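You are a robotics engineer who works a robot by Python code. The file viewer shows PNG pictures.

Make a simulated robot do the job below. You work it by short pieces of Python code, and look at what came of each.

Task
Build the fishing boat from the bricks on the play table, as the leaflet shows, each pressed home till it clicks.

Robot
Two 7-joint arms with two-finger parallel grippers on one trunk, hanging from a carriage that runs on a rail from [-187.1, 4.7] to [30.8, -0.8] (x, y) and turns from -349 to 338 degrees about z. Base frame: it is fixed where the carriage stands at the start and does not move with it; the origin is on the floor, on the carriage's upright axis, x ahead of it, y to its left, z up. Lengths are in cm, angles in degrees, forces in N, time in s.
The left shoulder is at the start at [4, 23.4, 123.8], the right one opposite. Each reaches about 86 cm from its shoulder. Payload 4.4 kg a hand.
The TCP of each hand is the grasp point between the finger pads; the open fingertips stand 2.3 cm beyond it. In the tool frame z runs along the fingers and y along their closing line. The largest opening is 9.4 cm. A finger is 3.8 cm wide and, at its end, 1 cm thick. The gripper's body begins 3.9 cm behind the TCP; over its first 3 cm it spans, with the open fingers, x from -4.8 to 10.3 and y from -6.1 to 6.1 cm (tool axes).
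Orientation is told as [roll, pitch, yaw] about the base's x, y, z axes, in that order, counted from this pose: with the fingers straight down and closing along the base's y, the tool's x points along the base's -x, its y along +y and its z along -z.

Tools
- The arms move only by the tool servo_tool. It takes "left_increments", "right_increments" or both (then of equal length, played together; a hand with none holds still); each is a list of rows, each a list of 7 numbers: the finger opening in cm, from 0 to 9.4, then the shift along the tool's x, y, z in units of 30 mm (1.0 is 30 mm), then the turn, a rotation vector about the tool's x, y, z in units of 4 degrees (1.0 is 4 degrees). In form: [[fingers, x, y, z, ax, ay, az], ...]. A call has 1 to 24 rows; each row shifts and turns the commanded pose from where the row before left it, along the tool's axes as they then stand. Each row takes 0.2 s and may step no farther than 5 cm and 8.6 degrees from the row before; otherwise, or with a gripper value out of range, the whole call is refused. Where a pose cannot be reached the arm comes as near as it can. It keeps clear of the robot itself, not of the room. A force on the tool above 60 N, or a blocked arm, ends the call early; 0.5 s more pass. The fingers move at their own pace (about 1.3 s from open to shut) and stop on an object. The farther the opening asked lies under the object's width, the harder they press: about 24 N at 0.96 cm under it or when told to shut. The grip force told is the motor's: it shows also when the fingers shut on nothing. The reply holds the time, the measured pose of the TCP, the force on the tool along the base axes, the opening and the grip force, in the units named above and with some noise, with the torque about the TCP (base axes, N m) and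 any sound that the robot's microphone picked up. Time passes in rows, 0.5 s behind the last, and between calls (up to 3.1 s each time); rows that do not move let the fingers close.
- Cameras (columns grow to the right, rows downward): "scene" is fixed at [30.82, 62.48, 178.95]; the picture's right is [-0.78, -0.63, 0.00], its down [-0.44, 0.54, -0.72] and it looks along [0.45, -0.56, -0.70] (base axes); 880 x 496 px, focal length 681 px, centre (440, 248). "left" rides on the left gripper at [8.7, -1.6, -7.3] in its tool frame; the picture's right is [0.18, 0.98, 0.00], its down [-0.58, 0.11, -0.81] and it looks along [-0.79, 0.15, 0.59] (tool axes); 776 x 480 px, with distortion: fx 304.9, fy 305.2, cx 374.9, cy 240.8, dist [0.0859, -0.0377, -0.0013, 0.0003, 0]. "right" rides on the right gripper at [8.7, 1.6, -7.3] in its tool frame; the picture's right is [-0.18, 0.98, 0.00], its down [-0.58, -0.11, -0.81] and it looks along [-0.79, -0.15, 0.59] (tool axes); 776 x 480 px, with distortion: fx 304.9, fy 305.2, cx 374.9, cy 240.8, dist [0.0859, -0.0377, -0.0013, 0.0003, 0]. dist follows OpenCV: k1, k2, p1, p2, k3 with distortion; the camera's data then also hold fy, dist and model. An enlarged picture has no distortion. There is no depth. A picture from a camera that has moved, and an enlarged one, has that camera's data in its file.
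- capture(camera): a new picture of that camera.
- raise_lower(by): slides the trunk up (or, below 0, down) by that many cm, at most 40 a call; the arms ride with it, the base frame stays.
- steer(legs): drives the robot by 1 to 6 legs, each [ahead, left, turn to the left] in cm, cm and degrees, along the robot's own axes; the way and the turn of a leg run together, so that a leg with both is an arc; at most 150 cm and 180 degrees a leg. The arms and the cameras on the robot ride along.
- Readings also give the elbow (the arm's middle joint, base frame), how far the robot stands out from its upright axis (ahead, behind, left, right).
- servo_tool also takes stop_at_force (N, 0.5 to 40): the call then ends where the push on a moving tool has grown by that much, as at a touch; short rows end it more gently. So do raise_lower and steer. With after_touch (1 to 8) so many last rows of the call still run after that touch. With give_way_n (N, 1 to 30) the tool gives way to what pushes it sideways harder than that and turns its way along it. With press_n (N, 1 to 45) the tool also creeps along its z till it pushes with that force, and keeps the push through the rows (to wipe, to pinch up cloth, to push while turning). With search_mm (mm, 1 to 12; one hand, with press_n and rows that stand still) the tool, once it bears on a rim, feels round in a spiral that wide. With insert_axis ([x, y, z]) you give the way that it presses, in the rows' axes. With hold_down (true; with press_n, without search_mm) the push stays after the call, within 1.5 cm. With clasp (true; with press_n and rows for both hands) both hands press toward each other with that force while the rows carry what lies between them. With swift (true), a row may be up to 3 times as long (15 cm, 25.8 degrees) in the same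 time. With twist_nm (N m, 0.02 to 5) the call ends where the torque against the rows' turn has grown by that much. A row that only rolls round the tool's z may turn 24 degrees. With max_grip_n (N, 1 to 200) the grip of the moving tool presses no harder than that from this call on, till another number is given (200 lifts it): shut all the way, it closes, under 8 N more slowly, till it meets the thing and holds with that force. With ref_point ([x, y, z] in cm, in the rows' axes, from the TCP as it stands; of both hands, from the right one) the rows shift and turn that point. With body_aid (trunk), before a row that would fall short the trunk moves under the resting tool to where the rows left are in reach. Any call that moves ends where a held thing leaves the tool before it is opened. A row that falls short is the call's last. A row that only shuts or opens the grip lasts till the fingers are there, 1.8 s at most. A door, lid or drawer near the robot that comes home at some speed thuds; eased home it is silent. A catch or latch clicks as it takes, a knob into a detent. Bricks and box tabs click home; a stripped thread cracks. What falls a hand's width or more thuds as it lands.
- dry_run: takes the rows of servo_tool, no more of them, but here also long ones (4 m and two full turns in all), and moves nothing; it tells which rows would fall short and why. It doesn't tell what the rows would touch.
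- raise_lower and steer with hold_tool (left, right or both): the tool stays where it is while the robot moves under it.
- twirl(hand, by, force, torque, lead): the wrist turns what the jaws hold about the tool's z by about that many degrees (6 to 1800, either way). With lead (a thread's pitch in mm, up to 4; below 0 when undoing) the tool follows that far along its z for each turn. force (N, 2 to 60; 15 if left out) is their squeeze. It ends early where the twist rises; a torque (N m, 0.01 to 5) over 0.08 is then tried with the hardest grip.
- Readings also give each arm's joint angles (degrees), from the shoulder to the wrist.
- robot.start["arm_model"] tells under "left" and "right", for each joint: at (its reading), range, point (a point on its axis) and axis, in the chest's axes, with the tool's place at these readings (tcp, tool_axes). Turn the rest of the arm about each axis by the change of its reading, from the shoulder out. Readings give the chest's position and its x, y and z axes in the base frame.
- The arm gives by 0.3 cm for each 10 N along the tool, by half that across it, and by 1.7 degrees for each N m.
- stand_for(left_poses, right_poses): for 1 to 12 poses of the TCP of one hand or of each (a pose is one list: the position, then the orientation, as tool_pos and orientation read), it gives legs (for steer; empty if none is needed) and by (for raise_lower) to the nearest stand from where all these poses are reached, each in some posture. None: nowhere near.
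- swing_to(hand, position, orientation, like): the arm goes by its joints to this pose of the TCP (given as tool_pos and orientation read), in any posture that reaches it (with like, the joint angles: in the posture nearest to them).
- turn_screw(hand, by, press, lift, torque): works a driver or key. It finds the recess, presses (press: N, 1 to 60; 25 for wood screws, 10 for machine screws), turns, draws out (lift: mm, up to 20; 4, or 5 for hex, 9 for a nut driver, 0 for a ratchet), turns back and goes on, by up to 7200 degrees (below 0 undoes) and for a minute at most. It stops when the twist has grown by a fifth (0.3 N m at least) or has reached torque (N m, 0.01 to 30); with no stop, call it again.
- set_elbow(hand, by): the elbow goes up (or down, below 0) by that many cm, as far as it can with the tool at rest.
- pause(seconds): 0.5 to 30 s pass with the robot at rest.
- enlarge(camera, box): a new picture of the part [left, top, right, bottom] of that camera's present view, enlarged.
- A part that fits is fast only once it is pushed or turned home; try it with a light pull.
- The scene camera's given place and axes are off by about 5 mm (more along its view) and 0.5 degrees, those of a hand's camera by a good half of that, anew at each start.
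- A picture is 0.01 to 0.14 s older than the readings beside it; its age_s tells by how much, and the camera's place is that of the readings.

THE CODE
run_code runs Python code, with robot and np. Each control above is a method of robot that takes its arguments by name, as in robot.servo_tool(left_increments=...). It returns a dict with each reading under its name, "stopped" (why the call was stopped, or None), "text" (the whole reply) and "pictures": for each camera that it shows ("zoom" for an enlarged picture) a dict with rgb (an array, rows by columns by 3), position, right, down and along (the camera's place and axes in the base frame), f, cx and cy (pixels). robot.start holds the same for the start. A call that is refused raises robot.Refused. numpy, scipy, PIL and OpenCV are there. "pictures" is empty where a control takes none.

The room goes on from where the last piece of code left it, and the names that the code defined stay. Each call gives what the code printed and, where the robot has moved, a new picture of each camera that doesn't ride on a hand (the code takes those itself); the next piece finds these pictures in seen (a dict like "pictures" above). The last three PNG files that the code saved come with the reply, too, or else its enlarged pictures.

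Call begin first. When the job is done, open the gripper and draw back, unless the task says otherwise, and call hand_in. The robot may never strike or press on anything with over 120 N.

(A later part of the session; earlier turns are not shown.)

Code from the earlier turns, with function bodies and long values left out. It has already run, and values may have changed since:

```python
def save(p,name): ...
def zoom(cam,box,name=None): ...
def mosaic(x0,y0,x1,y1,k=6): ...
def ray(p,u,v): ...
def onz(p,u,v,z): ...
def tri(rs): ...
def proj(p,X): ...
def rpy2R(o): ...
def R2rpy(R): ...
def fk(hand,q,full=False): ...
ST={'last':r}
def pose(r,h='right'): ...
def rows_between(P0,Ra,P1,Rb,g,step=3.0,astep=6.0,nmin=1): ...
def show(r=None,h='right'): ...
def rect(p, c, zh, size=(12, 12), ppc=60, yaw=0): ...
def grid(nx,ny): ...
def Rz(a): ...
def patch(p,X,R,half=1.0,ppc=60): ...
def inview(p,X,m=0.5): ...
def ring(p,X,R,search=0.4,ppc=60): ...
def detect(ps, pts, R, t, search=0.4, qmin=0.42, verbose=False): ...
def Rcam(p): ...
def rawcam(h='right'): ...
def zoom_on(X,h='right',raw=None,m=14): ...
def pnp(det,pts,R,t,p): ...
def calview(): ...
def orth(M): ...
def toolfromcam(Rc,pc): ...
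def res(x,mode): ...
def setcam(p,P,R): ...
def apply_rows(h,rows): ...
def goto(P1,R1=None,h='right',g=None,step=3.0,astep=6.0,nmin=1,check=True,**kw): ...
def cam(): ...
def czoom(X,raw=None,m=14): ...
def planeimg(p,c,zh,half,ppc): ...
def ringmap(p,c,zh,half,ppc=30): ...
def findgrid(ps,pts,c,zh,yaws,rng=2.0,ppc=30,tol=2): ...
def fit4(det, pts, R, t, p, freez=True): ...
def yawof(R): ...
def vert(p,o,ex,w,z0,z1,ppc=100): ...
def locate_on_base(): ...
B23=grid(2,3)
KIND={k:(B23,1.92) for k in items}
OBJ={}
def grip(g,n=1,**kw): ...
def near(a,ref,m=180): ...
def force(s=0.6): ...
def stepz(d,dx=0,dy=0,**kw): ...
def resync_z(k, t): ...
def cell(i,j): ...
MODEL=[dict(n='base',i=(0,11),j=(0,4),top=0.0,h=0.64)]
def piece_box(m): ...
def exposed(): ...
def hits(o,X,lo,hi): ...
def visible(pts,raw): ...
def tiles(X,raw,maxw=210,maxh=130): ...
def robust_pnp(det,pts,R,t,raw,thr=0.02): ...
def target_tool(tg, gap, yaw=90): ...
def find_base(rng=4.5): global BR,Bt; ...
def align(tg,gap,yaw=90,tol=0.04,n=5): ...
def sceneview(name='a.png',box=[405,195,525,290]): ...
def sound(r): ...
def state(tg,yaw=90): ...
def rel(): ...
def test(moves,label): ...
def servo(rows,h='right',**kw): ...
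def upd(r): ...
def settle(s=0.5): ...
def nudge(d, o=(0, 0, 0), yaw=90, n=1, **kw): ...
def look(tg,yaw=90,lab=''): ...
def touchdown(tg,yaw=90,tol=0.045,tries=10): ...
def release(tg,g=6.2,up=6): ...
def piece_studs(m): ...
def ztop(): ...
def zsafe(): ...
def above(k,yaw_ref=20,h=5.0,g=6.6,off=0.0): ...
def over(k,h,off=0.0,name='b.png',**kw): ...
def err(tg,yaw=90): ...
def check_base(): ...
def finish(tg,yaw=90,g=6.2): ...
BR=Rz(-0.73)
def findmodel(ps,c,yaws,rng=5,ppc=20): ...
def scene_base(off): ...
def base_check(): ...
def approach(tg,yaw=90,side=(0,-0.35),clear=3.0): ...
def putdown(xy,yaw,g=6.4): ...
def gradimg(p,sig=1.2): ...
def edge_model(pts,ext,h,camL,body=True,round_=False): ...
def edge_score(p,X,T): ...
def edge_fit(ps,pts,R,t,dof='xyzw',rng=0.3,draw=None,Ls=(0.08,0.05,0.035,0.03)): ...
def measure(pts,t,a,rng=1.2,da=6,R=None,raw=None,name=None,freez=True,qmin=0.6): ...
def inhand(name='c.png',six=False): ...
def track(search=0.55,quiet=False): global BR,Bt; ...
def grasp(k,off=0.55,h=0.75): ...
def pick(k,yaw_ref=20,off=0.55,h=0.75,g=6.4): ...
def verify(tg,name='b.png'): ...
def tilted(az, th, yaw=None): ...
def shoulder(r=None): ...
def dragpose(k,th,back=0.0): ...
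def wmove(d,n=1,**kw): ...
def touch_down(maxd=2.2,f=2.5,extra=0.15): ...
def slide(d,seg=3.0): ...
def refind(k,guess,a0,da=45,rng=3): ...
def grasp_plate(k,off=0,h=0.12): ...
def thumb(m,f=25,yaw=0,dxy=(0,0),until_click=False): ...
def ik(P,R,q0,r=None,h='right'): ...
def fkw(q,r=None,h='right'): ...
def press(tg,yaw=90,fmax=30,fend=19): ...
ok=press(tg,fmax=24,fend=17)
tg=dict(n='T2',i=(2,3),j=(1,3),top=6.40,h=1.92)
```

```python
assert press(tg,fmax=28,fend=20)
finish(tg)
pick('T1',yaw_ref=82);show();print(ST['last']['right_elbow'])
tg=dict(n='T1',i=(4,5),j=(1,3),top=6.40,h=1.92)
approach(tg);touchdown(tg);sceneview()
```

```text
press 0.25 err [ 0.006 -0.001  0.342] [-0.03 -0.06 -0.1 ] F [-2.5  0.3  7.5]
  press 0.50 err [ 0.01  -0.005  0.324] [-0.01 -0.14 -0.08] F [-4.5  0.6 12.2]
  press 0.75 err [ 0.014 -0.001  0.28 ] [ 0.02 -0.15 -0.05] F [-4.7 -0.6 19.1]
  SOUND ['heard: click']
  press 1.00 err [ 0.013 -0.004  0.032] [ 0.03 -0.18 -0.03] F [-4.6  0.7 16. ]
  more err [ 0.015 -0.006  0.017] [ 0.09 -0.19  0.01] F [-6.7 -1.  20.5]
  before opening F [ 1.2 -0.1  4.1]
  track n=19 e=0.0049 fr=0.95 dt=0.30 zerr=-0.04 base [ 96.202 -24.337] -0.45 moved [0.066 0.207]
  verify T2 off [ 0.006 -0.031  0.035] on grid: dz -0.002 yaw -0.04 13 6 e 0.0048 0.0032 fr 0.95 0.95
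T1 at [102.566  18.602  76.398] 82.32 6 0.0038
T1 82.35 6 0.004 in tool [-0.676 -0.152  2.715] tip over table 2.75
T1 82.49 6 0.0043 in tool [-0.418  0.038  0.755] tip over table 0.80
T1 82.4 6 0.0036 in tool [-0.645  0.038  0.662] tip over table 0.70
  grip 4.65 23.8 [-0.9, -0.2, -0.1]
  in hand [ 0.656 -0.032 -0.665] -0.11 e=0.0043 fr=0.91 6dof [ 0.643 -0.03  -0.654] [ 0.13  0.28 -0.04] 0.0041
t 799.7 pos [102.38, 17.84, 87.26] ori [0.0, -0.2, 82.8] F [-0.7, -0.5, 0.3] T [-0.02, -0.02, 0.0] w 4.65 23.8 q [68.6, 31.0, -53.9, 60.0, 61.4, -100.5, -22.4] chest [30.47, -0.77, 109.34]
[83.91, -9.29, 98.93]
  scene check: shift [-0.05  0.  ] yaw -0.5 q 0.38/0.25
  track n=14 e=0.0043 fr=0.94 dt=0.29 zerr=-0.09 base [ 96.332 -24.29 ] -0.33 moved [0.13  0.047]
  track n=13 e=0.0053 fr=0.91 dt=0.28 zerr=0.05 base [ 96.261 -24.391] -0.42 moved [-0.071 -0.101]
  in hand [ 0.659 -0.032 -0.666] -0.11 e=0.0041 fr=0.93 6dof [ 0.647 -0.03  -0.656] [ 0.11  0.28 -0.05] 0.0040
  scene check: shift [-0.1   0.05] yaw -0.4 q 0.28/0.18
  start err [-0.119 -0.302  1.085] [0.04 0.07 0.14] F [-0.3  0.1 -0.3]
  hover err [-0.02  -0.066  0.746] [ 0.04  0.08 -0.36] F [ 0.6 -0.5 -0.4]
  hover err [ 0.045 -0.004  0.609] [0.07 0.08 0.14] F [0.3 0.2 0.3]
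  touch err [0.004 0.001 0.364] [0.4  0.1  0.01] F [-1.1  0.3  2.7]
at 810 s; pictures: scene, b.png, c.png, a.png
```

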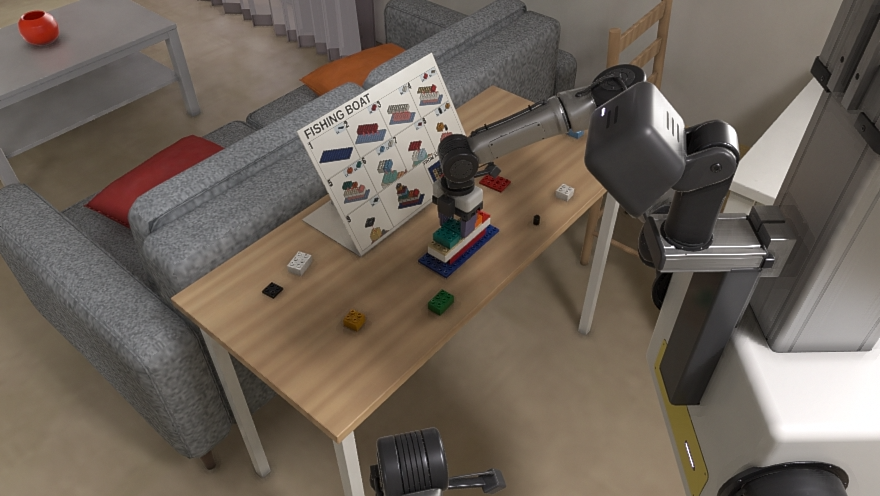

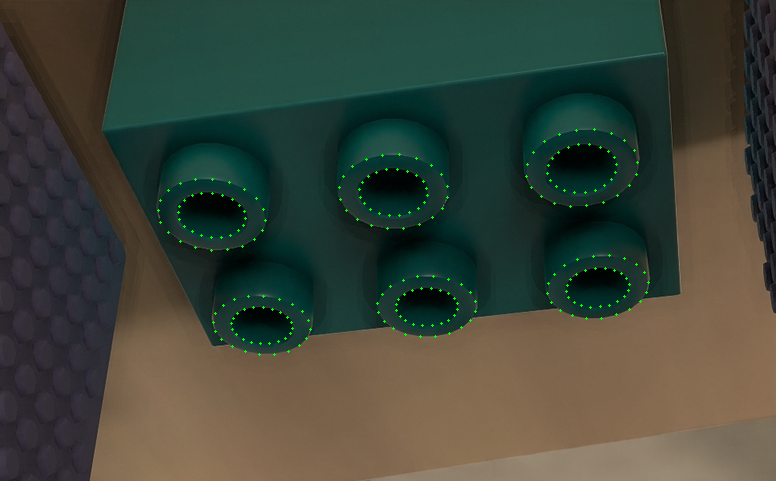

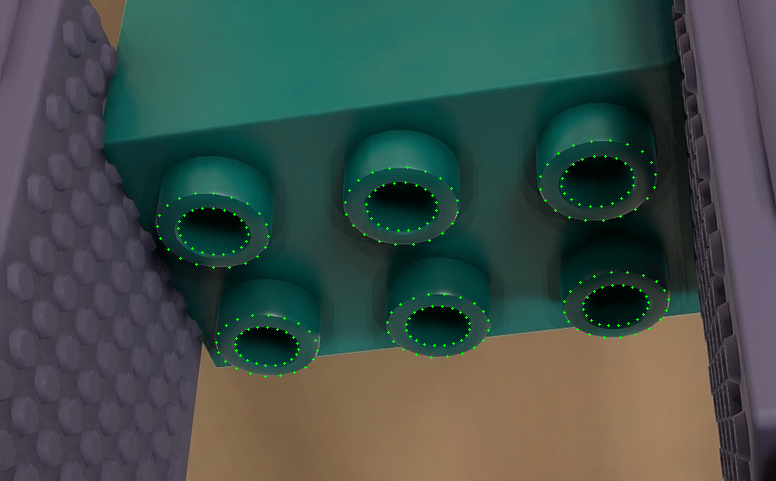

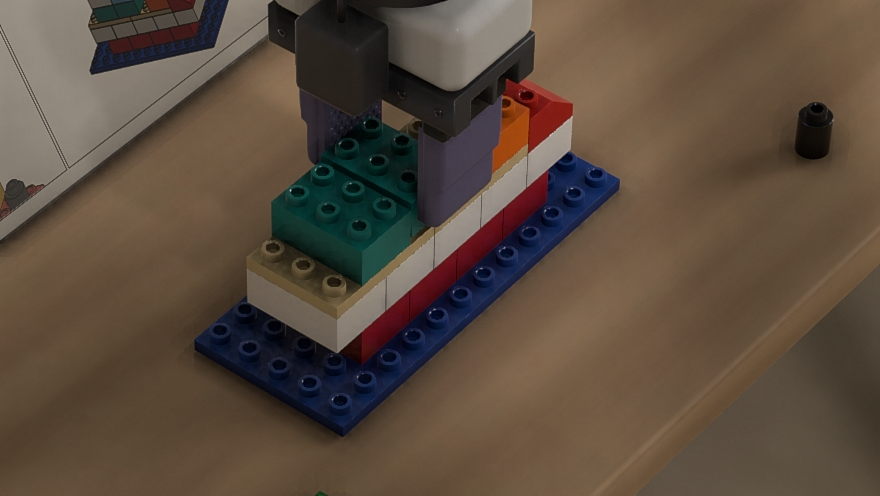

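```python
assert press(tg,fmax=28,fend=20)
finish(tg);sceneview()
goto([90,-24,93],30)
r=upd(robot.steer(legs=[[0,0,25]]));r=upd(robot.raise_lower(by=-3));show();print(r['robot x, y, heading'],r['left_tool_pos'],r['right_elbow'],shoulder())
goto([105,5,88],16);settle();raw=cam();save(raw,'c.png')
for k in ('W1','Kp'):
    try:
        t,a,n,e=measure(KIND[k][0],*OBJ[k]);print(k,t,a,e,OBJ[k]);OBJ[k]=(np.r_[t[:2],OBJ[k][0][2]],a)
    except Exception as ex: print(k,ex)
```

```text
press 0.25 err [ 0.002 -0.021  0.35 ] [ 0.4   0.1  -0.12] F [-2.9  0.2  6.8]
  press 0.50 err [ 0.007 -0.002  0.286] [ 0.05 -0.34 -0.13] F [-3.   0.3 13.3]
  press 0.75 err [0.012 0.003 0.229] [ 0.15 -0.22 -0.13] F [-4.7 -0.1 18. ]
  SOUND ['heard: click']
  press 1.00 err [ 0.003  0.003 -0.004] [-0.05 -0.26 -0.14] F [-3.   0.4 16.8]
  more err [ 0.003  0.001 -0.007] [-0.1  -0.3  -0.14] F [-5.9  1.4 20.2]
  before opening F [-1.  -0.6  3. ]
  track n=27 e=0.0041 fr=0.94 dt=0.30 zerr=0.02 base [ 96.248 -24.406] -0.31 moved [-0.027 -0.058]
  verify T1 off [-0.006 -0.02   0.023] on grid: dz -0.003 yaw -0.02 21 6 e 0.0043 0.0034 fr 0.94 0.96
t 826.0 pos [94.38, 3.45, 89.88] ori [0.1, 0.3, 55.1] F [0.0, 1.1, 0.2] T [0.02, 0.04, -0.03] w 6.17 0.0 q [33.9, 110.2, -48.3, 116.6, 100.1, -71.7, 21.3] chest [30.61, -0.78, 105.74]
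[30.25, -0.81, 64.9] [40.02, 43.09, 88.09] [84.28, -26.03, 116.36] [ 53.538  -7.048 105.743]
W1 [119.184   2.039  76.435] 16.84957117721119 0.0017614011110896426 (array([119.025,   2.01 ,  76.37 ]), np.float64(16.5))
Kp [118.362  10.564  75.144] -82.91655476007331 0.0032006775878086723 (array([118.221,  10.473,  75.09 ]), np.float64(-82.5))
at 828 s; pictures: scene, b.png, a.png, c.png
```

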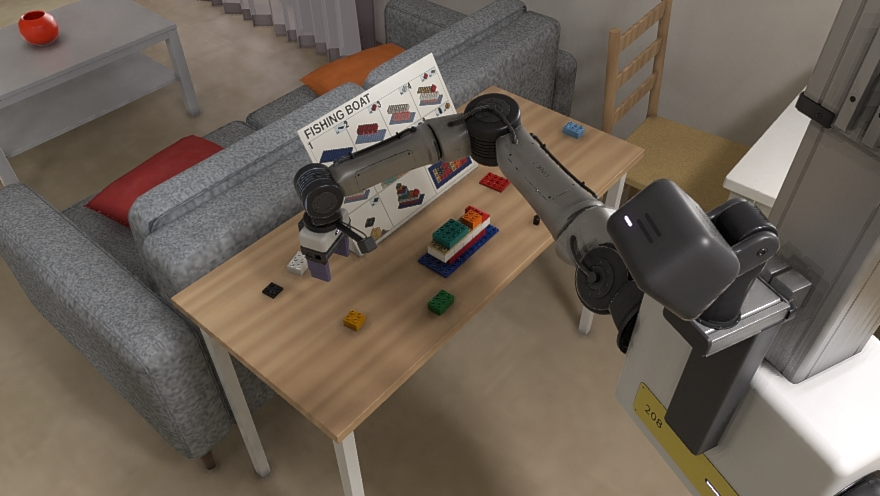

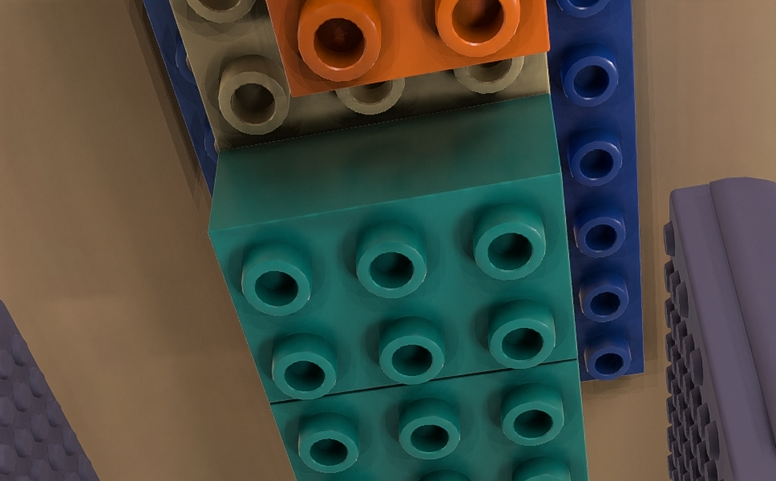

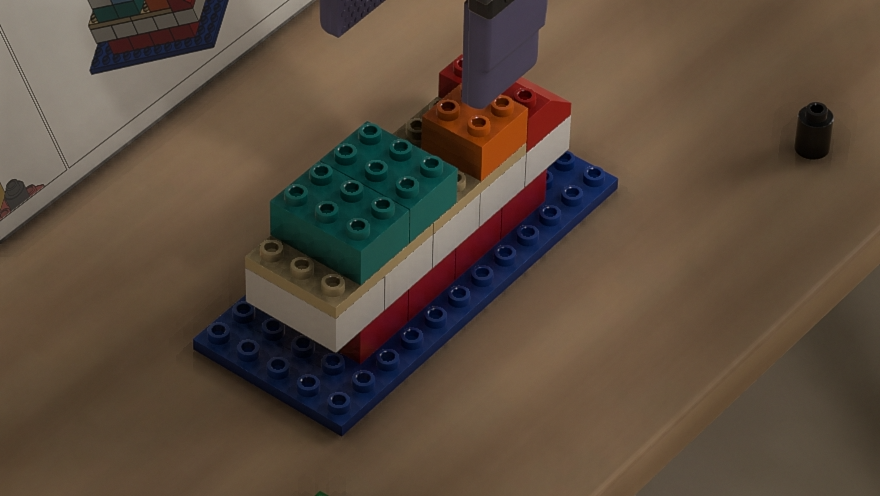

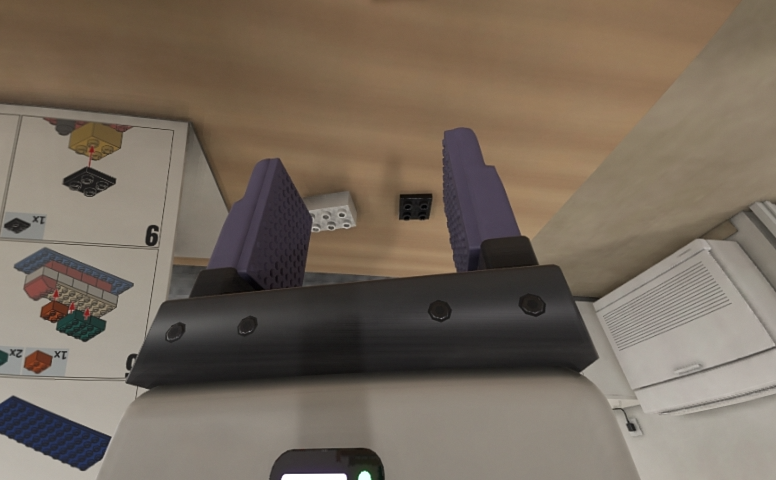

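```python
pick('W1',yaw_ref=16);show();print(ST['last']['right_elbow'])
goto([100,2,zsafe()+1],30)
r=upd(robot.steer(legs=[[0,0,-25]]));show();print(r['robot x, y, heading'])
r=upd(robot.raise_lower(by=4))
tg=dict(n='W1',i=(2,3),j=(1,3),top=8.32,h=1.92)
approach(tg,side=(0,0));touchdown(tg);sceneview();save(rawcam(),'b.png')
```

```text
W1 at [119.147   1.98   76.289] 16.73 6 0.004
W1 16.58 6 0.0047 in tool [-0.539 -0.158  3.014] tip over table 3.06
W1 16.57 6 0.004 in tool [-0.54   0.086  0.759] tip over table 0.80
  grip 4.66 24.1 [-0.4, 0.0, 1.1]
  in hand [ 0.519 -0.031 -0.773] -0.09 e=0.0041 fr=0.84 6dof [ 0.52  -0.031 -0.774] [ 0.08 -0.07 -0.01] 0.0042
t 839.6 pos [118.52, 1.85, 87.31] ori [-0.1, 0.1, 16.6] F [-0.3, 0.8, -0.4] T [0.03, 0.0, -0.01] w 4.66 24.2 q [47.8, 76.9, -33.3, 51.5, 73.6, -96.3, 17.5] chest [30.53, -0.69, 105.85]
[90.04, -13.85, 101.11]
t 843.4 pos [94.63, -28.2, 88.5] ori [0.2, -0.2, 4.6] F [-0.4, -0.2, 0.0] T [-0.02, -0.02, -0.03] w 4.66 23.8 q [29.2, 108.9, -48.1, 105.3, 102.2, -69.0, 36.1] chest [30.52, -0.65, 105.85]
[31.02, -0.6, 39.7]
  scene check: shift [0.05 0.05] yaw -0.8 q 0.38/0.27
  track n=13 e=0.0043 fr=0.96 dt=0.29 zerr=-0.02 base [ 96.333 -24.423] -0.27 moved [ 0.085 -0.017]
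  track n=13 e=0.0040 fr=0.96 dt=0.30 zerr=0.06 base [ 96.3   -24.418] -0.40 moved [-0.033  0.006]
  in hand [ 0.528 -0.03  -0.77 ] -0.04 e=0.0040 fr=0.81 6dof [ 0.535 -0.031 -0.776] [-0.   -0.12 -0.04] 0.0040
  scene check: shift [0.  0.1] yaw -0.4 q 0.26/0.18
  start err [-0.147  0.052  0.9  ] [0.14 0.2  0.16] F [-0.6  0.3 -0.1]
  hover err [ 0.06  -0.04   0.805] [0.13 0.2  0.14] F [ 0.1  0.4 -1.1]
  hover err [ 0.069 -0.046  0.698] [ 0.45 -0.18 -0.35] F [0.2 0.7 0.5]
  touch err [-0.076 -0.036  0.434] [ 0.3  -0.17 -0.36] F [-0.3 -0.1  2.9]
  hover err [-0.143  0.041  0.731] [ 0.3  -0.16  0.15] F [-0.4 -0.7  0.1]
  touch err [ 0.016 -0.013  0.385] [ 0.31 -0.14 -0.  ] F [ 0.6 -0.2 -0.2]
at 857 s; pictures: scene, c.png, a.png, b.png
```

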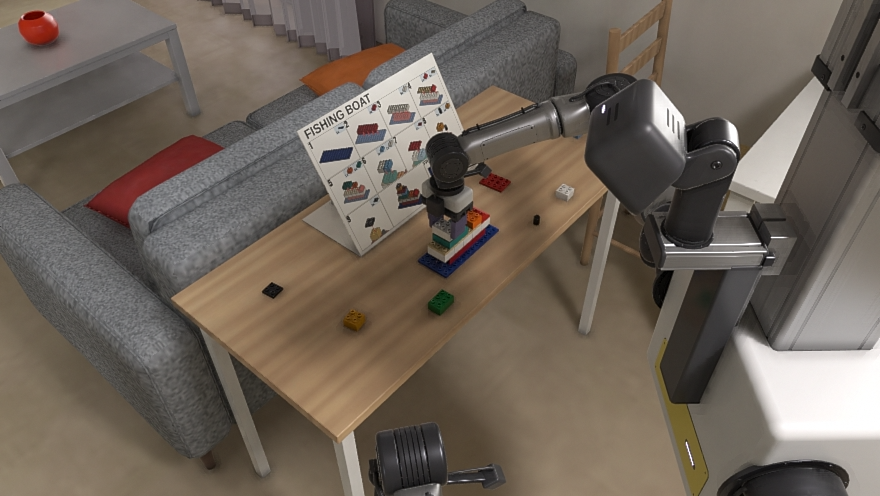

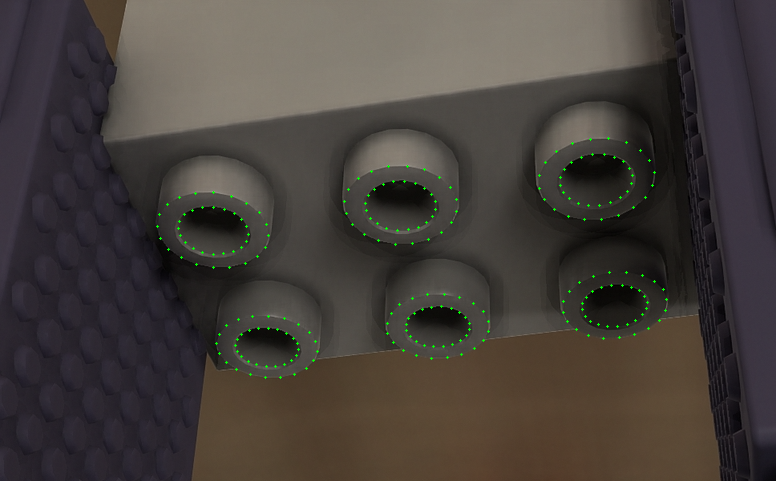

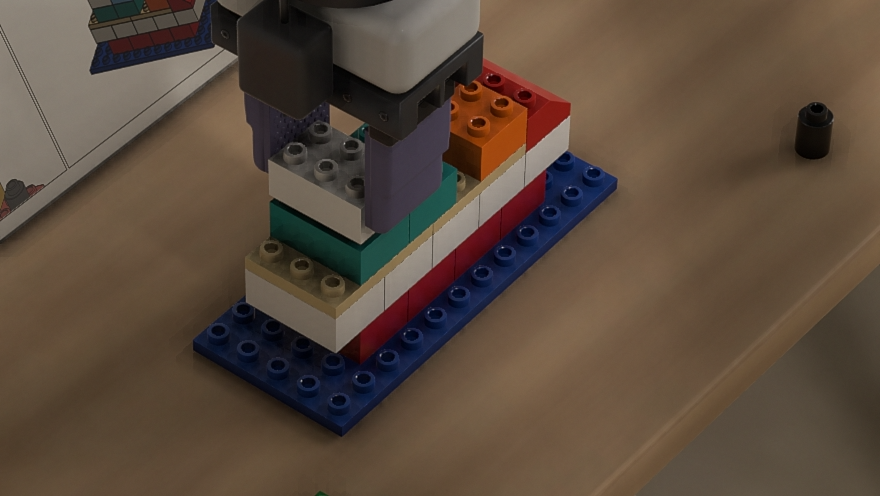

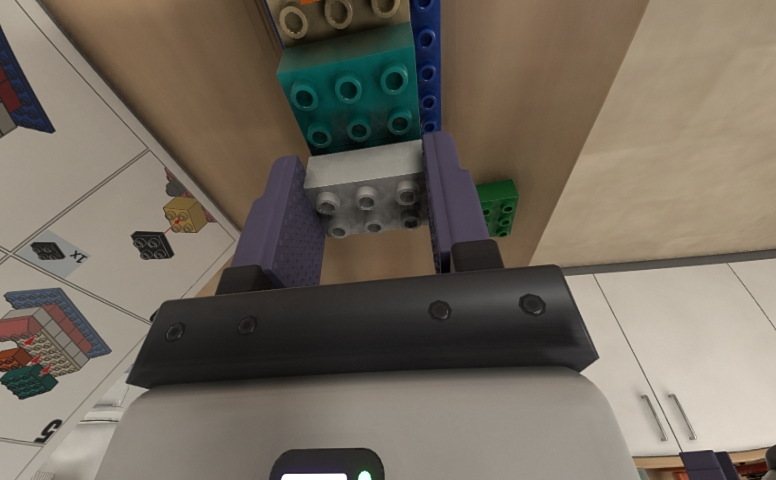

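```python
def press(tg,yaw=90,fmax=30,fend=19,d=0.25):
    ST['snd']=[];tot=0;F=np.zeros(3)
    def comp(F): return np.clip((BR.T@F)[:2]*0.012,-0.06,0.06)+[-0.02,0]
    for i in range(12):
        nudge(np.r_[comp(F),-d]);tot+=d;e,o,F=look(tg,yaw,'press %.2f'%tot)
        if any('click' in s for s in ST['snd']):
            if F[2]<fend and e[2]>-0.12: nudge(np.r_[comp(F),-0.17]);look(tg,yaw,'more')
            return True
        if F[2]>fmax or e[2]<-0.15: break
    return False
assert press(tg,fmax=28,fend=20)
finish(tg);sceneview()
goto([92,-45,92],60);goto([90,-60,98],40,g=6.4);show()
r=upd(robot.raise_lower(by=-14));settle();show();print(ST['last']['right_elbow'],ST['last']['left_tool_pos'])
goto([90,-66,84],-50);settle();save(rawcam(),'c.png');show()
t,a,n,e=measure(B23,*OBJ['LB']);print(t,a,OBJ['LB']);OBJ['LB']=(np.r_[t[:2],OBJ['LB'][0][2]],a)
```

```text
press 0.25 err [ 0.013 -0.017  0.326] [ 0.21 -0.33  0.02] F [-0.6  1.4  4.4]
  press 0.50 err [ 0.01  -0.026  0.288] [ 0.02 -0.53 -0.02] F [-2.9 -1.4 13.6]
  press 0.75 err [ 0.008 -0.025  0.112] [ 0.01 -0.56  0.  ] F [-3.4  0.2 14.3]
  SOUND ['heard: click']
  press 1.00 err [ 0.008 -0.024  0.004] [-0.02 -0.53  0.01] F [-4.1  0.2 18.1]
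  more err [ 0.004 -0.024  0.003] [-0.05 -0.5   0.01] F [-2.5  0.4 21.8]
  before opening F [ 2.5 -0.7  6.5]
  track n=18 e=0.0057 fr=0.94 dt=0.31 zerr=-0.08 base [ 96.251 -24.326] -0.14 moved [-0.109  0.095]
  verify W1 off [ 0.001 -0.05   0.033] on grid: dz -0.025 yaw 0.01 12 6 e 0.0042 0.0043 fr 0.95 0.93
t 871.6 pos [90.25, -59.8, 97.81] ori [0.0, 0.0, 40.4] F [-0.7, 0.2, -0.5] T [0.01, -0.02, 0.0] w 6.35 0.1 q [41.5, 123.1, -79.4, 71.5, 125.5, -70.1, -56.2] chest [30.49, -0.86, 109.66]
t 874.5 pos [90.33, -59.91, 83.87] ori [-0.2, 0.0, 40.3] F [-0.4, -1.6, 0.1] T [0.02, -0.01, 0.0] w 6.35 0.1 q [40.5, 123.3, -79.4, 71.7, 126.2, -69.4, -56.4] chest [30.53, -0.82, 95.63]
[60.91, -48.83, 109.9] [57.77, 34.86, 78.03]
t 878.5 pos [89.97, -65.97, 84.02] ori [-0.2, -0.1, -50.1] F [0.8, 0.9, 0.1] T [-0.04, 0.01, 0.03] w 6.35 0.0 q [31.8, 119.2, -84.6, 55.8, 140.5, -70.3, 18.4] chest [30.5, -0.72, 95.56]
[ 99.192 -78.064  76.402] 88.41251534537724 (array([ 99.034, -77.725,  76.37 ]), np.float64(88.5))
at 879 s; pictures: scene, b.png, a.png, c.png
```

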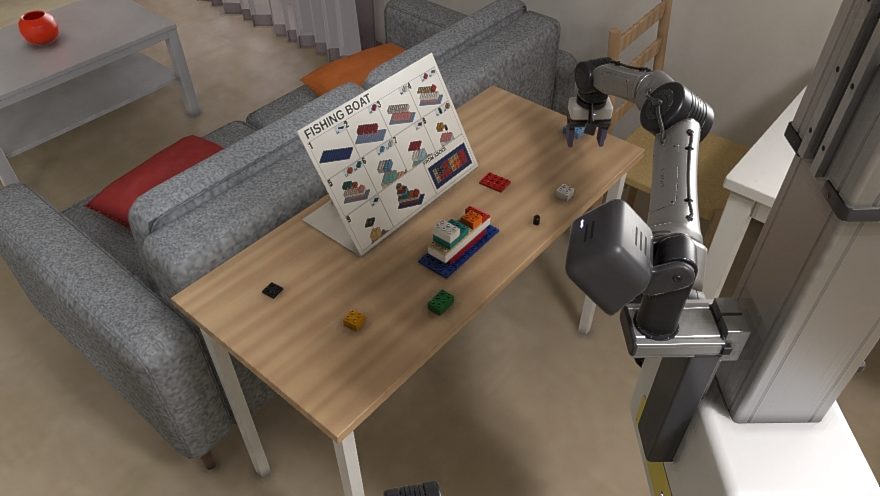

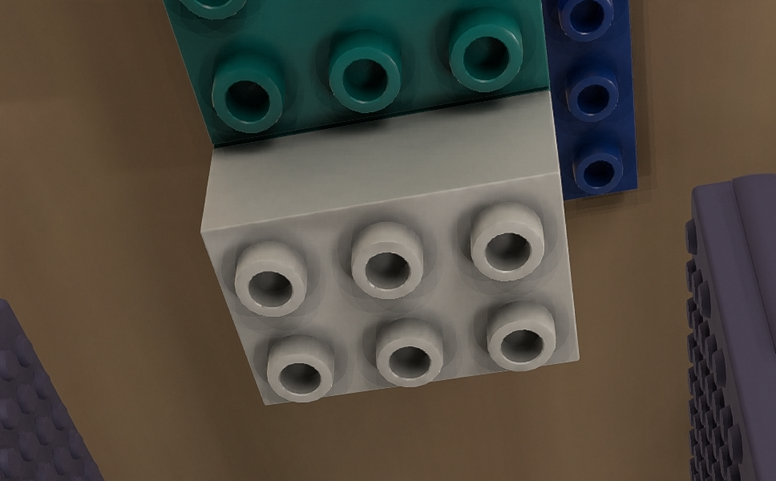

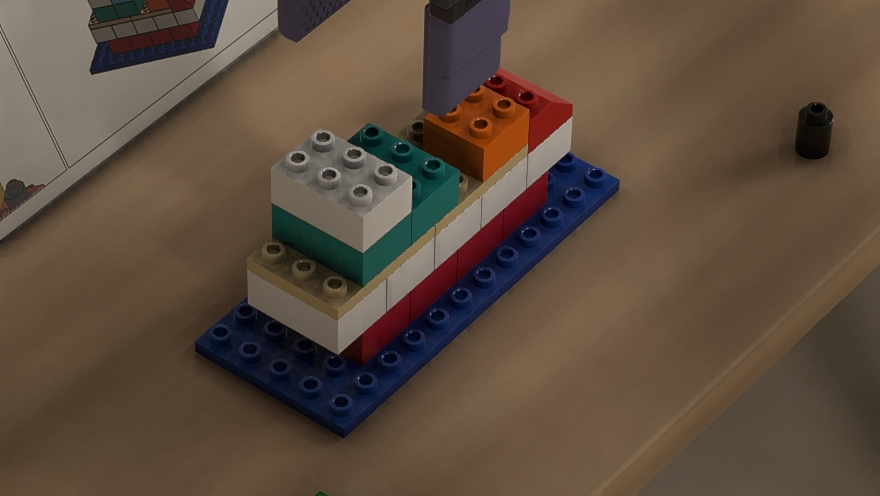

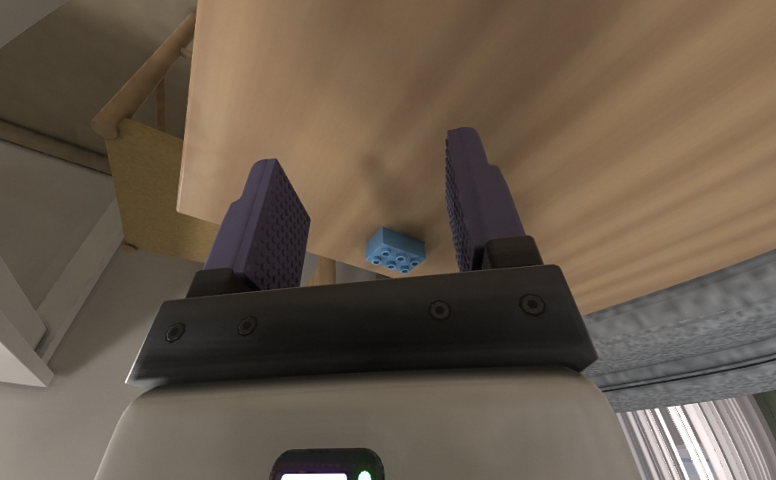

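```python
goto([90,-66,85],39,g=0);grip(0)
P,R,u=dragpose('LB',38,back=0.1)
goto(P-4*u+[0,0,4],R);r=goto(P+[0,0,1.0],R,step=0.7,stop_at_force=4);assert not r['stopped'];show()
touch_down(extra=0.15);save(rawcam(),'b.png')
slide([-1.5,4.5],seg=2.5);save(rawcam(),'c.png');zoom('scene',[510,70,650,180],'a.png')
```

```text
t 886.5 pos [98.54, -77.25, 79.62] ori [-37.9, 0.1, 39.4] F [0.9, 0.8, -0.1] T [0.03, -0.02, -0.04] w 0.0 19.3 q [57.7, 103.7, -99.0, 32.1, 116.7, -39.9, -69.9] chest [30.48, -0.69, 95.47]
STOPPED: stopped in row 10 (right hand): the force on the tool changed by as much as was asked; the commanded pose now 
touch [98.75, -77.29, 78.56] [-1.6  0.8  5.4]
  slide [97.95, -75.05, 78.62] [-0.2 -1.6  3.9]
  slide [97.27, -72.62, 78.66] [0.2 0.  3.9]
at 894 s; pictures: scene, b.png, c.png, a.png
```

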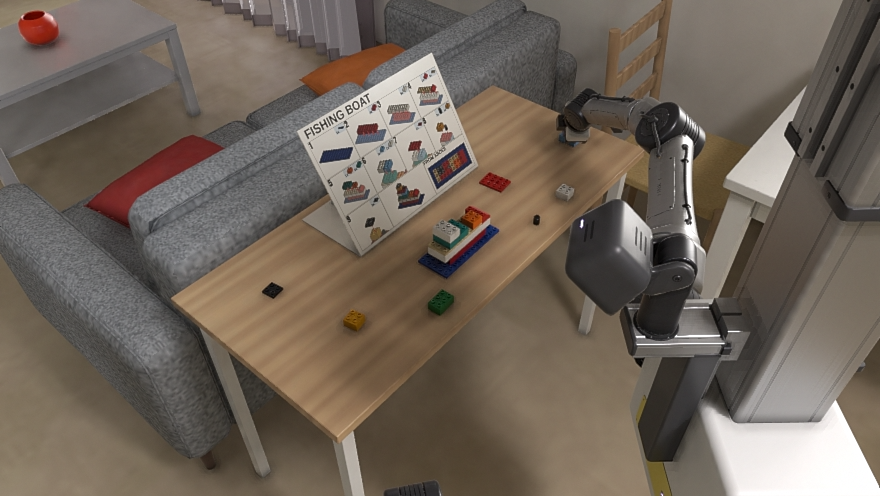

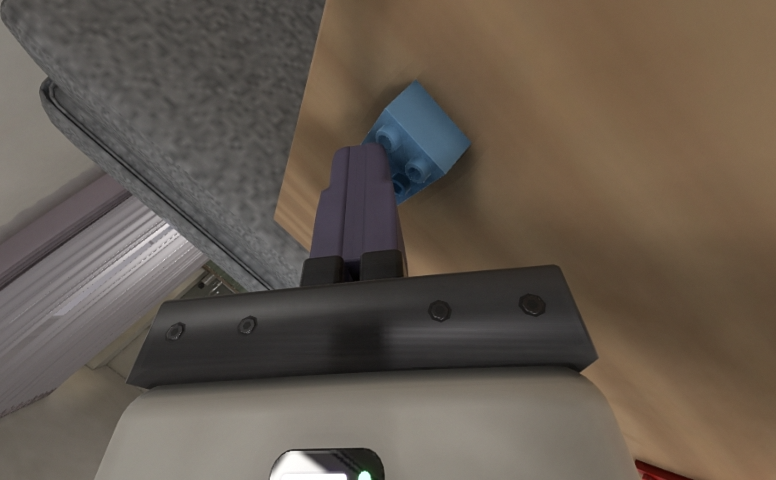

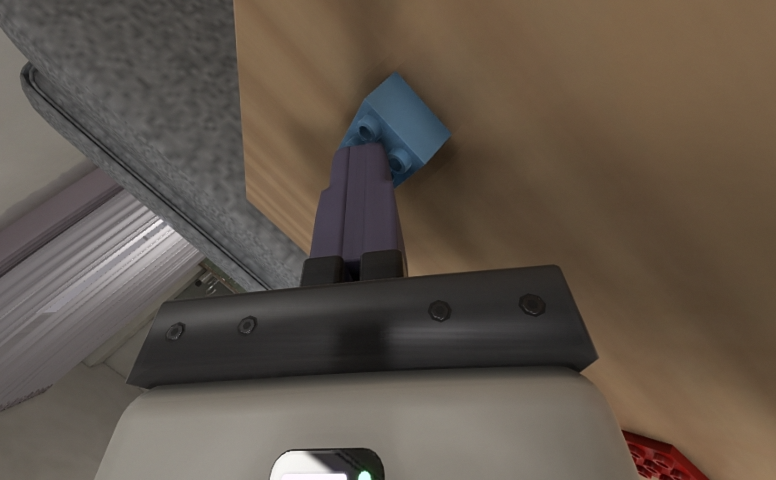

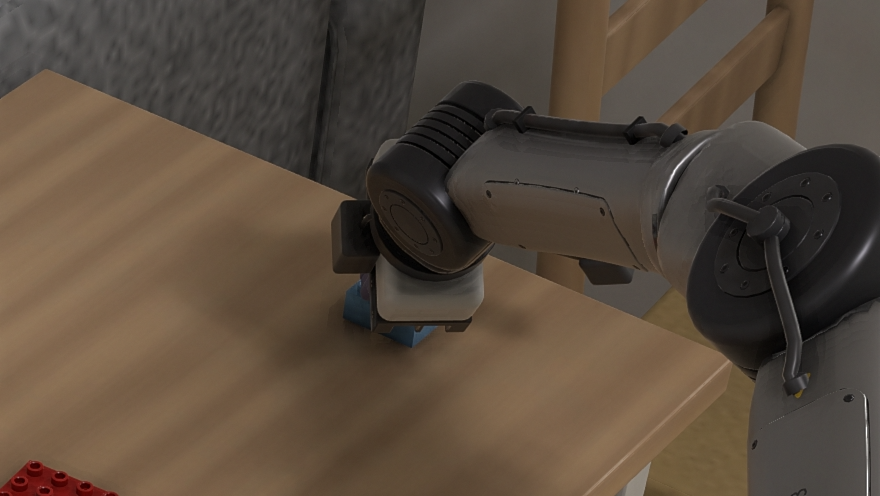

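```python
slide([-1.2,3.8],seg=2.0);save(rawcam(),'b.png')
slide([-1.2,3.8],seg=2.0);save(rawcam(),'c.png')
wmove([0,0,4],3);goto([93,-65,85],80,g=6.4);settle();save(rawcam(),'a.png');show()
refind('LB',[95.7,-67],88,45)
```

```text
slide [96.68, -70.91, 78.7] [ 0.1 -0.8  3.9]
  slide [95.98, -68.96, 78.68] [ 0.3 -1.2  4.5]
  slide [95.53, -67.04, 78.67] [-0.1 -1.9  3.5]
  slide [94.86, -65.3, 78.7] [ 0.  -1.4  5.4]
t 904.5 pos [93.02, -64.89, 85.09] ori [-0.4, 0.0, 79.9] F [1.0, -0.5, 0.6] T [0.01, 0.03, -0.01] w 6.36 0.1 q [47.8, 114.2, -76.3, 50.4, 119.1, -81.2, -104.1] chest [30.51, -0.87, 95.44]
refind LB [ 96.    -67.167  76.37 ] 85.0 0.6
at 904 s; pictures: scene, b.png, c.png, a.png
```

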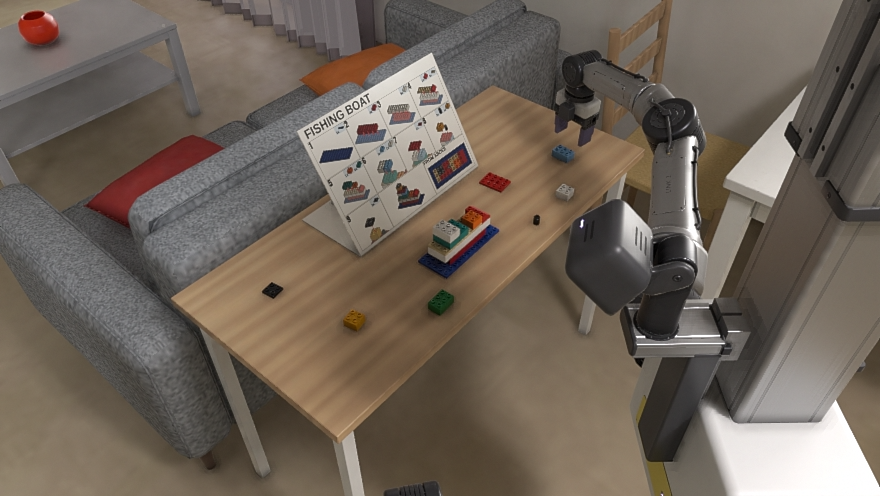

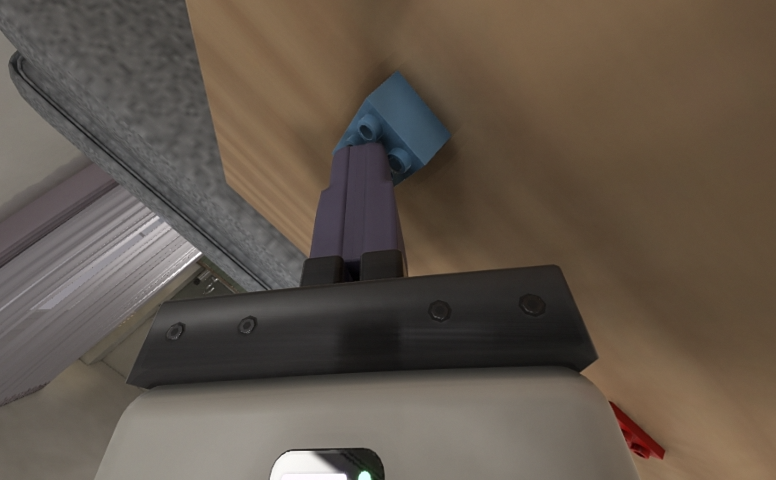

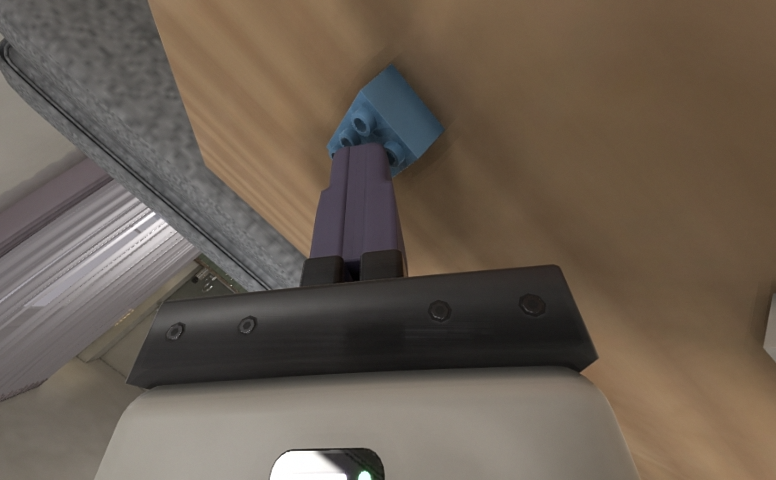

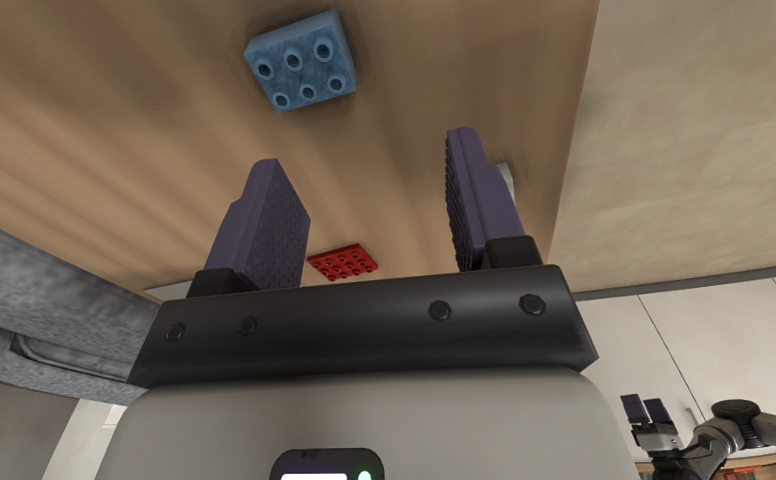

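```python
grip(0);P,R,u=dragpose('LB',14,back=-0.2)
goto(P+[0,0,3],R);r=goto(P+[0,0,1.0],R,step=0.7,stop_at_force=4);assert not r['stopped']
touch_down(extra=0.2);slide([-1.0,4.6],seg=2.4)
wmove([0,0,4],3);goto([94,-64,85],85,g=6.4);settle();refind('LB',[95,-63],85,30)
print(np.linalg.norm((OBJ['LB'][0]-shoulder())[:2]))
pick('LB',yaw_ref=85);show()
goto([92,-50,zsafe()],88);r=upd(robot.raise_lower(by=14));show();print(r['right_elbow'])
tg=dict(n='LB',i=(4,5),j=(1,3),top=8.32,h=1.92)
approach(tg);touchdown(tg);sceneview();save(rawcam(),'b.png');show()
```

```text
STOPPED: stopped in row 11 (right hand): the force on the tool changed by as much as was asked; the commanded pose now 
touch [96.34, -67.29, 78.81] [-0.7 -0.2  3.3]
  slide [95.77, -65.18, 78.74] [ 1.6 -1.8  5.9]
  slide [95.21, -62.92, 78.84] [-0.7 -1.6  6.2]
refind LB [ 95.033 -63.1    76.37 ] 85.0 0.58
65.92846555664013
LB at [ 95.104 -62.994  76.41 ] 85.91 6 0.003
LB 85.83 6 0.0037 in tool [-0.409  0.138  2.979] tip over table 3.02
LB 85.69 6 0.0026 in tool [-0.597 -0.049  0.629] tip over table 0.67
  grip 4.66 24.0 [-0.8, 0.2, 0.9]
  in hand [ 0.623 -0.036 -0.647] -0.25 e=0.0043 fr=0.87 6dof [ 0.604 -0.033 -0.631] [ 0.26  0.26 -0.06] 0.0041
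t 930.5 pos [94.98, -63.63, 89.36] ori [-0.1, -0.3, 85.9] F [-0.6, 0.2, -0.4] T [0.03, 0.0, 0.01] w 4.66 24.2 q [41.7, 112.5, -63.1, 45.4, 115.3, -88.5, -109.4] chest [30.36, -0.76, 95.33]
t 934.3 pos [91.7, -50.05, 102.78] ori [-0.1, 0.3, 87.9] F [-0.7, -0.5, -0.7] T [0.01, 0.01, 0.01] w 4.66 24.0 q [43.1, 125.8, -64.3, 85.7, 116.6, -78.0, -85.0] chest [30.52, -0.83, 109.14]
[59.56, -48.73, 124.33]
  scene check: shift [-0.1  0. ] yaw -0.6 q 0.35/0.22
  track n=14 e=0.0043 fr=0.96 dt=0.26 zerr=0.04 base [ 96.283 -24.376] -0.31 moved [ 0.032 -0.049]
  track n=12 e=0.0043 fr=0.94 dt=0.33 zerr=0.04 base [ 96.222 -24.391] -0.26 moved [-0.061 -0.016]
  in hand [ 0.62  -0.037 -0.647] -0.25 e=0.0041 fr=0.87 6dof [ 0.601 -0.034 -0.63 ] [ 0.22  0.25 -0.08] 0.0037
  scene check: shift [-0.05  0.1 ] yaw -0.3 q 0.29/0.20
  start err [-0.058 -0.244  1.099] [ 0.38 -0.18 -0.25] F [-0.3 -0.6  0. ]
  hover err [-0.04   0.033  0.895] [0.07 0.22 0.23] F [0.1 0.3 0. ]
  hover err [-0.005 -0.002  0.632] [ 0.06  0.2  -0.27] F [-1.1  0.4  0.5]
  touch err [0.009 0.038 0.348] [ 0.04  0.19 -0.25] F [-0.7 -0.2  0.4]
t 943.8 pos [96.23, -23.42, 84.37] ori [0.3, 0.3, 89.8] F [-0.7, -0.2, 0.4] T [-0.01, -0.01, 0.01] w 4.66 24.0 q [28.1, 95.4, -46.7, 102.2, 90.9, -71.4, -41.4] chest [30.54, -0.83, 109.15]
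at 944 s; pictures: scene, c.png, a.png, b.png
```

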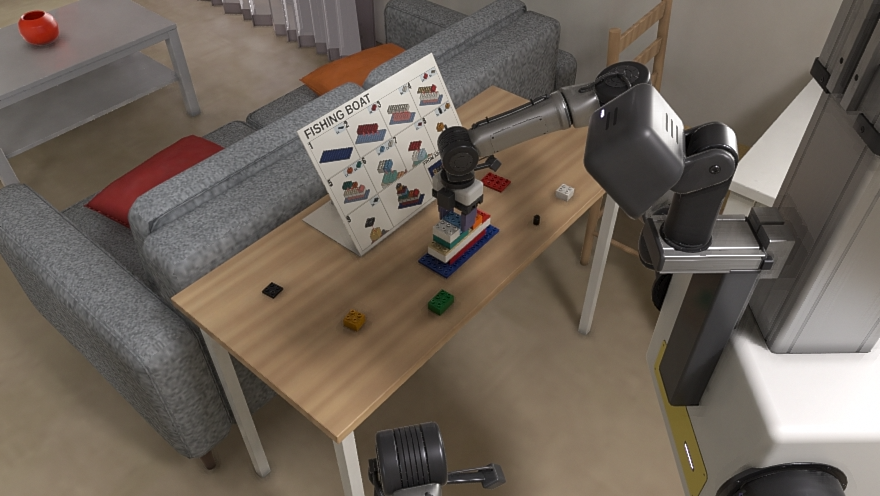

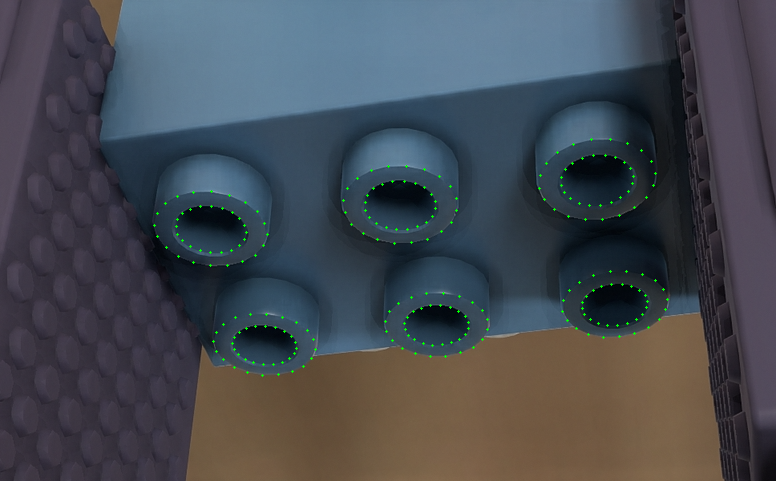

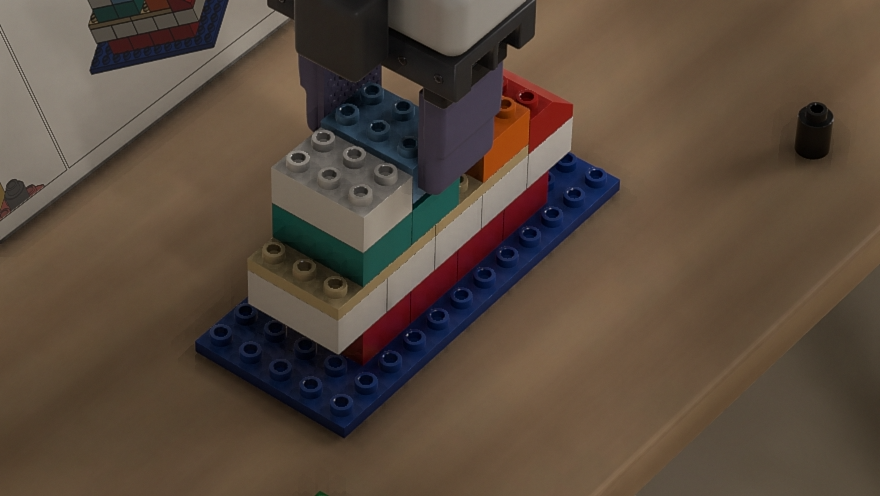

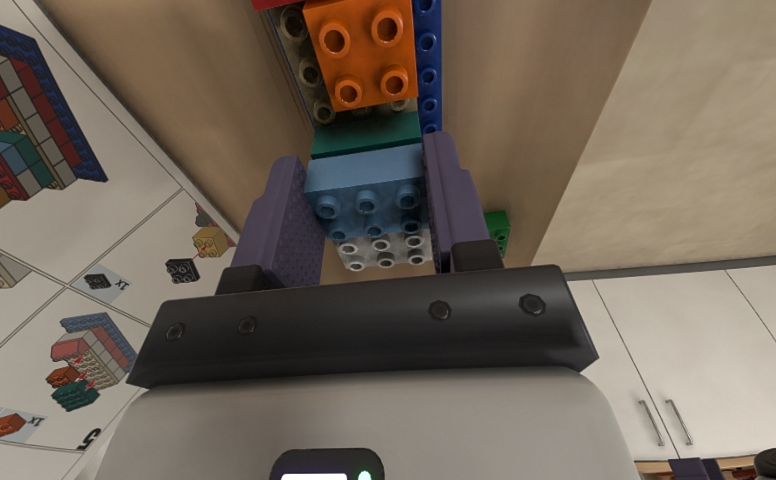

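```python
assert press(tg,fmax=28,fend=21)
finish(tg)
goto([97,-42,zsafe()],45)
above('RP',4,g=6.4,off=0);over('RP',2.9);over('RP',0.7);grasp_plate('RP');show()
tg=dict(n='RP',i=(2,5),j=(1,3),top=8.96,h=0.64)
goto([97,-42,zsafe()],45)
approach(tg,side=(0,0));touchdown(tg);sceneview(box=[405,185,525,280]);save(rawcam(),'b.png')
```

```text
press 0.25 err [0.013 0.034 0.3  ] [ 0.06  0.02 -0.21] F [-2.8  0.1  6. ]
  press 0.50 err [0.008 0.034 0.28 ] [-0.09  0.03 -0.23] F [-0.5 -0.5  9.9]
  press 0.75 err [0.009 0.028 0.263] [-0.1  -0.01 -0.24] F [-3.  -0.4 14.2]
  press 1.00 err [0.001 0.024 0.036] [-0.17 -0.08 -0.24] F [-0.5  1.  13.5]
  SOUND ['heard: click']
  press 1.25 err [-0.001  0.01  -0.006] [-0.27 -0.25 -0.24] F [-3.3  0.6 19.5]
  more err [-0.001  0.011 -0.009] [-0.28 -0.23 -0.24] F [-3.2 -0.5 21. ]
  before opening F [ 1.1 -0.6  8.9]
  track n=27 e=0.0039 fr=0.94 dt=0.27 zerr=0.17 base [ 96.04  -24.422] -0.10 moved [-0.339  0.037]
  verify LB off [-0.011 -0.026  0.037] on grid: dz 0.004 yaw -0.03 21 6 e 0.0044 0.0031 fr 0.94 0.94
RP at [103.17  -47.543  75.113] 4.28 12 0.0047
RP 4.29 12 0.0041 in tool [-0.021 -0.016  4.089] tip over table 2.85
RP 4.31 12 0.0038 in tool [ 0.03  -0.145  1.921] tip over table 0.68
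RP 4.41 12 0.0034 in tool [-0.054  0.003  1.587] tip over table 0.35
   [0.091 0.006 1.373] tip 0.13 [0.2, 0.3, 0.8]
  grip 4.67 24.1 [0.1, -0.3, 0.8]
  in hand [-0.065 -0.035 -1.399] 0.06 e=0.0047 fr=0.93 6dof [-0.087 -0.029 -1.375] [0.07 0.31 0.  ] 0.0044
t 970.6 pos [103.26, -47.54, 89.06] ori [0.0, -0.3, 4.3] F [0.3, 0.5, -0.4] T [0.01, 0.0, 0.01] w 4.67 23.7 q [26.5, 101.9, -54.4, 63.3, 112.9, -71.0, -3.0] chest [30.53, -0.73, 109.14]
  scene check: shift [0.05 0.05] yaw -0.6 q 0.37/0.26
  track n=8 e=0.0053 fr=0.95 dt=0.31 zerr=0.06 base [ 96.138 -24.411] -0.12 moved [0.098 0.011]
Traceback (most recent call last):
  File "code76", line 8, in <module>
    approach(tg,side=(0,0));touchdown(tg);sceneview(box=[405,185,525,280]);save(rawcam(),'b.png')
    ~~~~~~~~^^^^^^^^^^^^^^^
  File "code35", line 11, in approach
    P,R=target_tool(tg,clear,yaw);goto(P+BR@side,R);settle();track();inhand()
                                                             ~~~~~^^
  File "code42", line 67, in track
    if e>0.008 or fr<0.5 or abs(zerr)>0.45: raise RuntimeError('track doubtful e=%.4f fr=%.2f dt=%.2f zerr=%.2f n=%d'%(e,fr,dt,zerr,len(pts)))
                                            ^^^^^^^^^^^^^^^^^^^^^^^^^^^^^^^^^^^^^^^^^^^^^^^^^^^^^^^^^^^^^^^^^^^^^^^^^^^^^^^^^^^^^^^^^^^^^^^^^^
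RuntimeError: track doubtful e=0.0086 fr=0.87 dt=0.00 zerr=-0.09 n=7
at 976 s; pictures: scene, b.png, c.png
```

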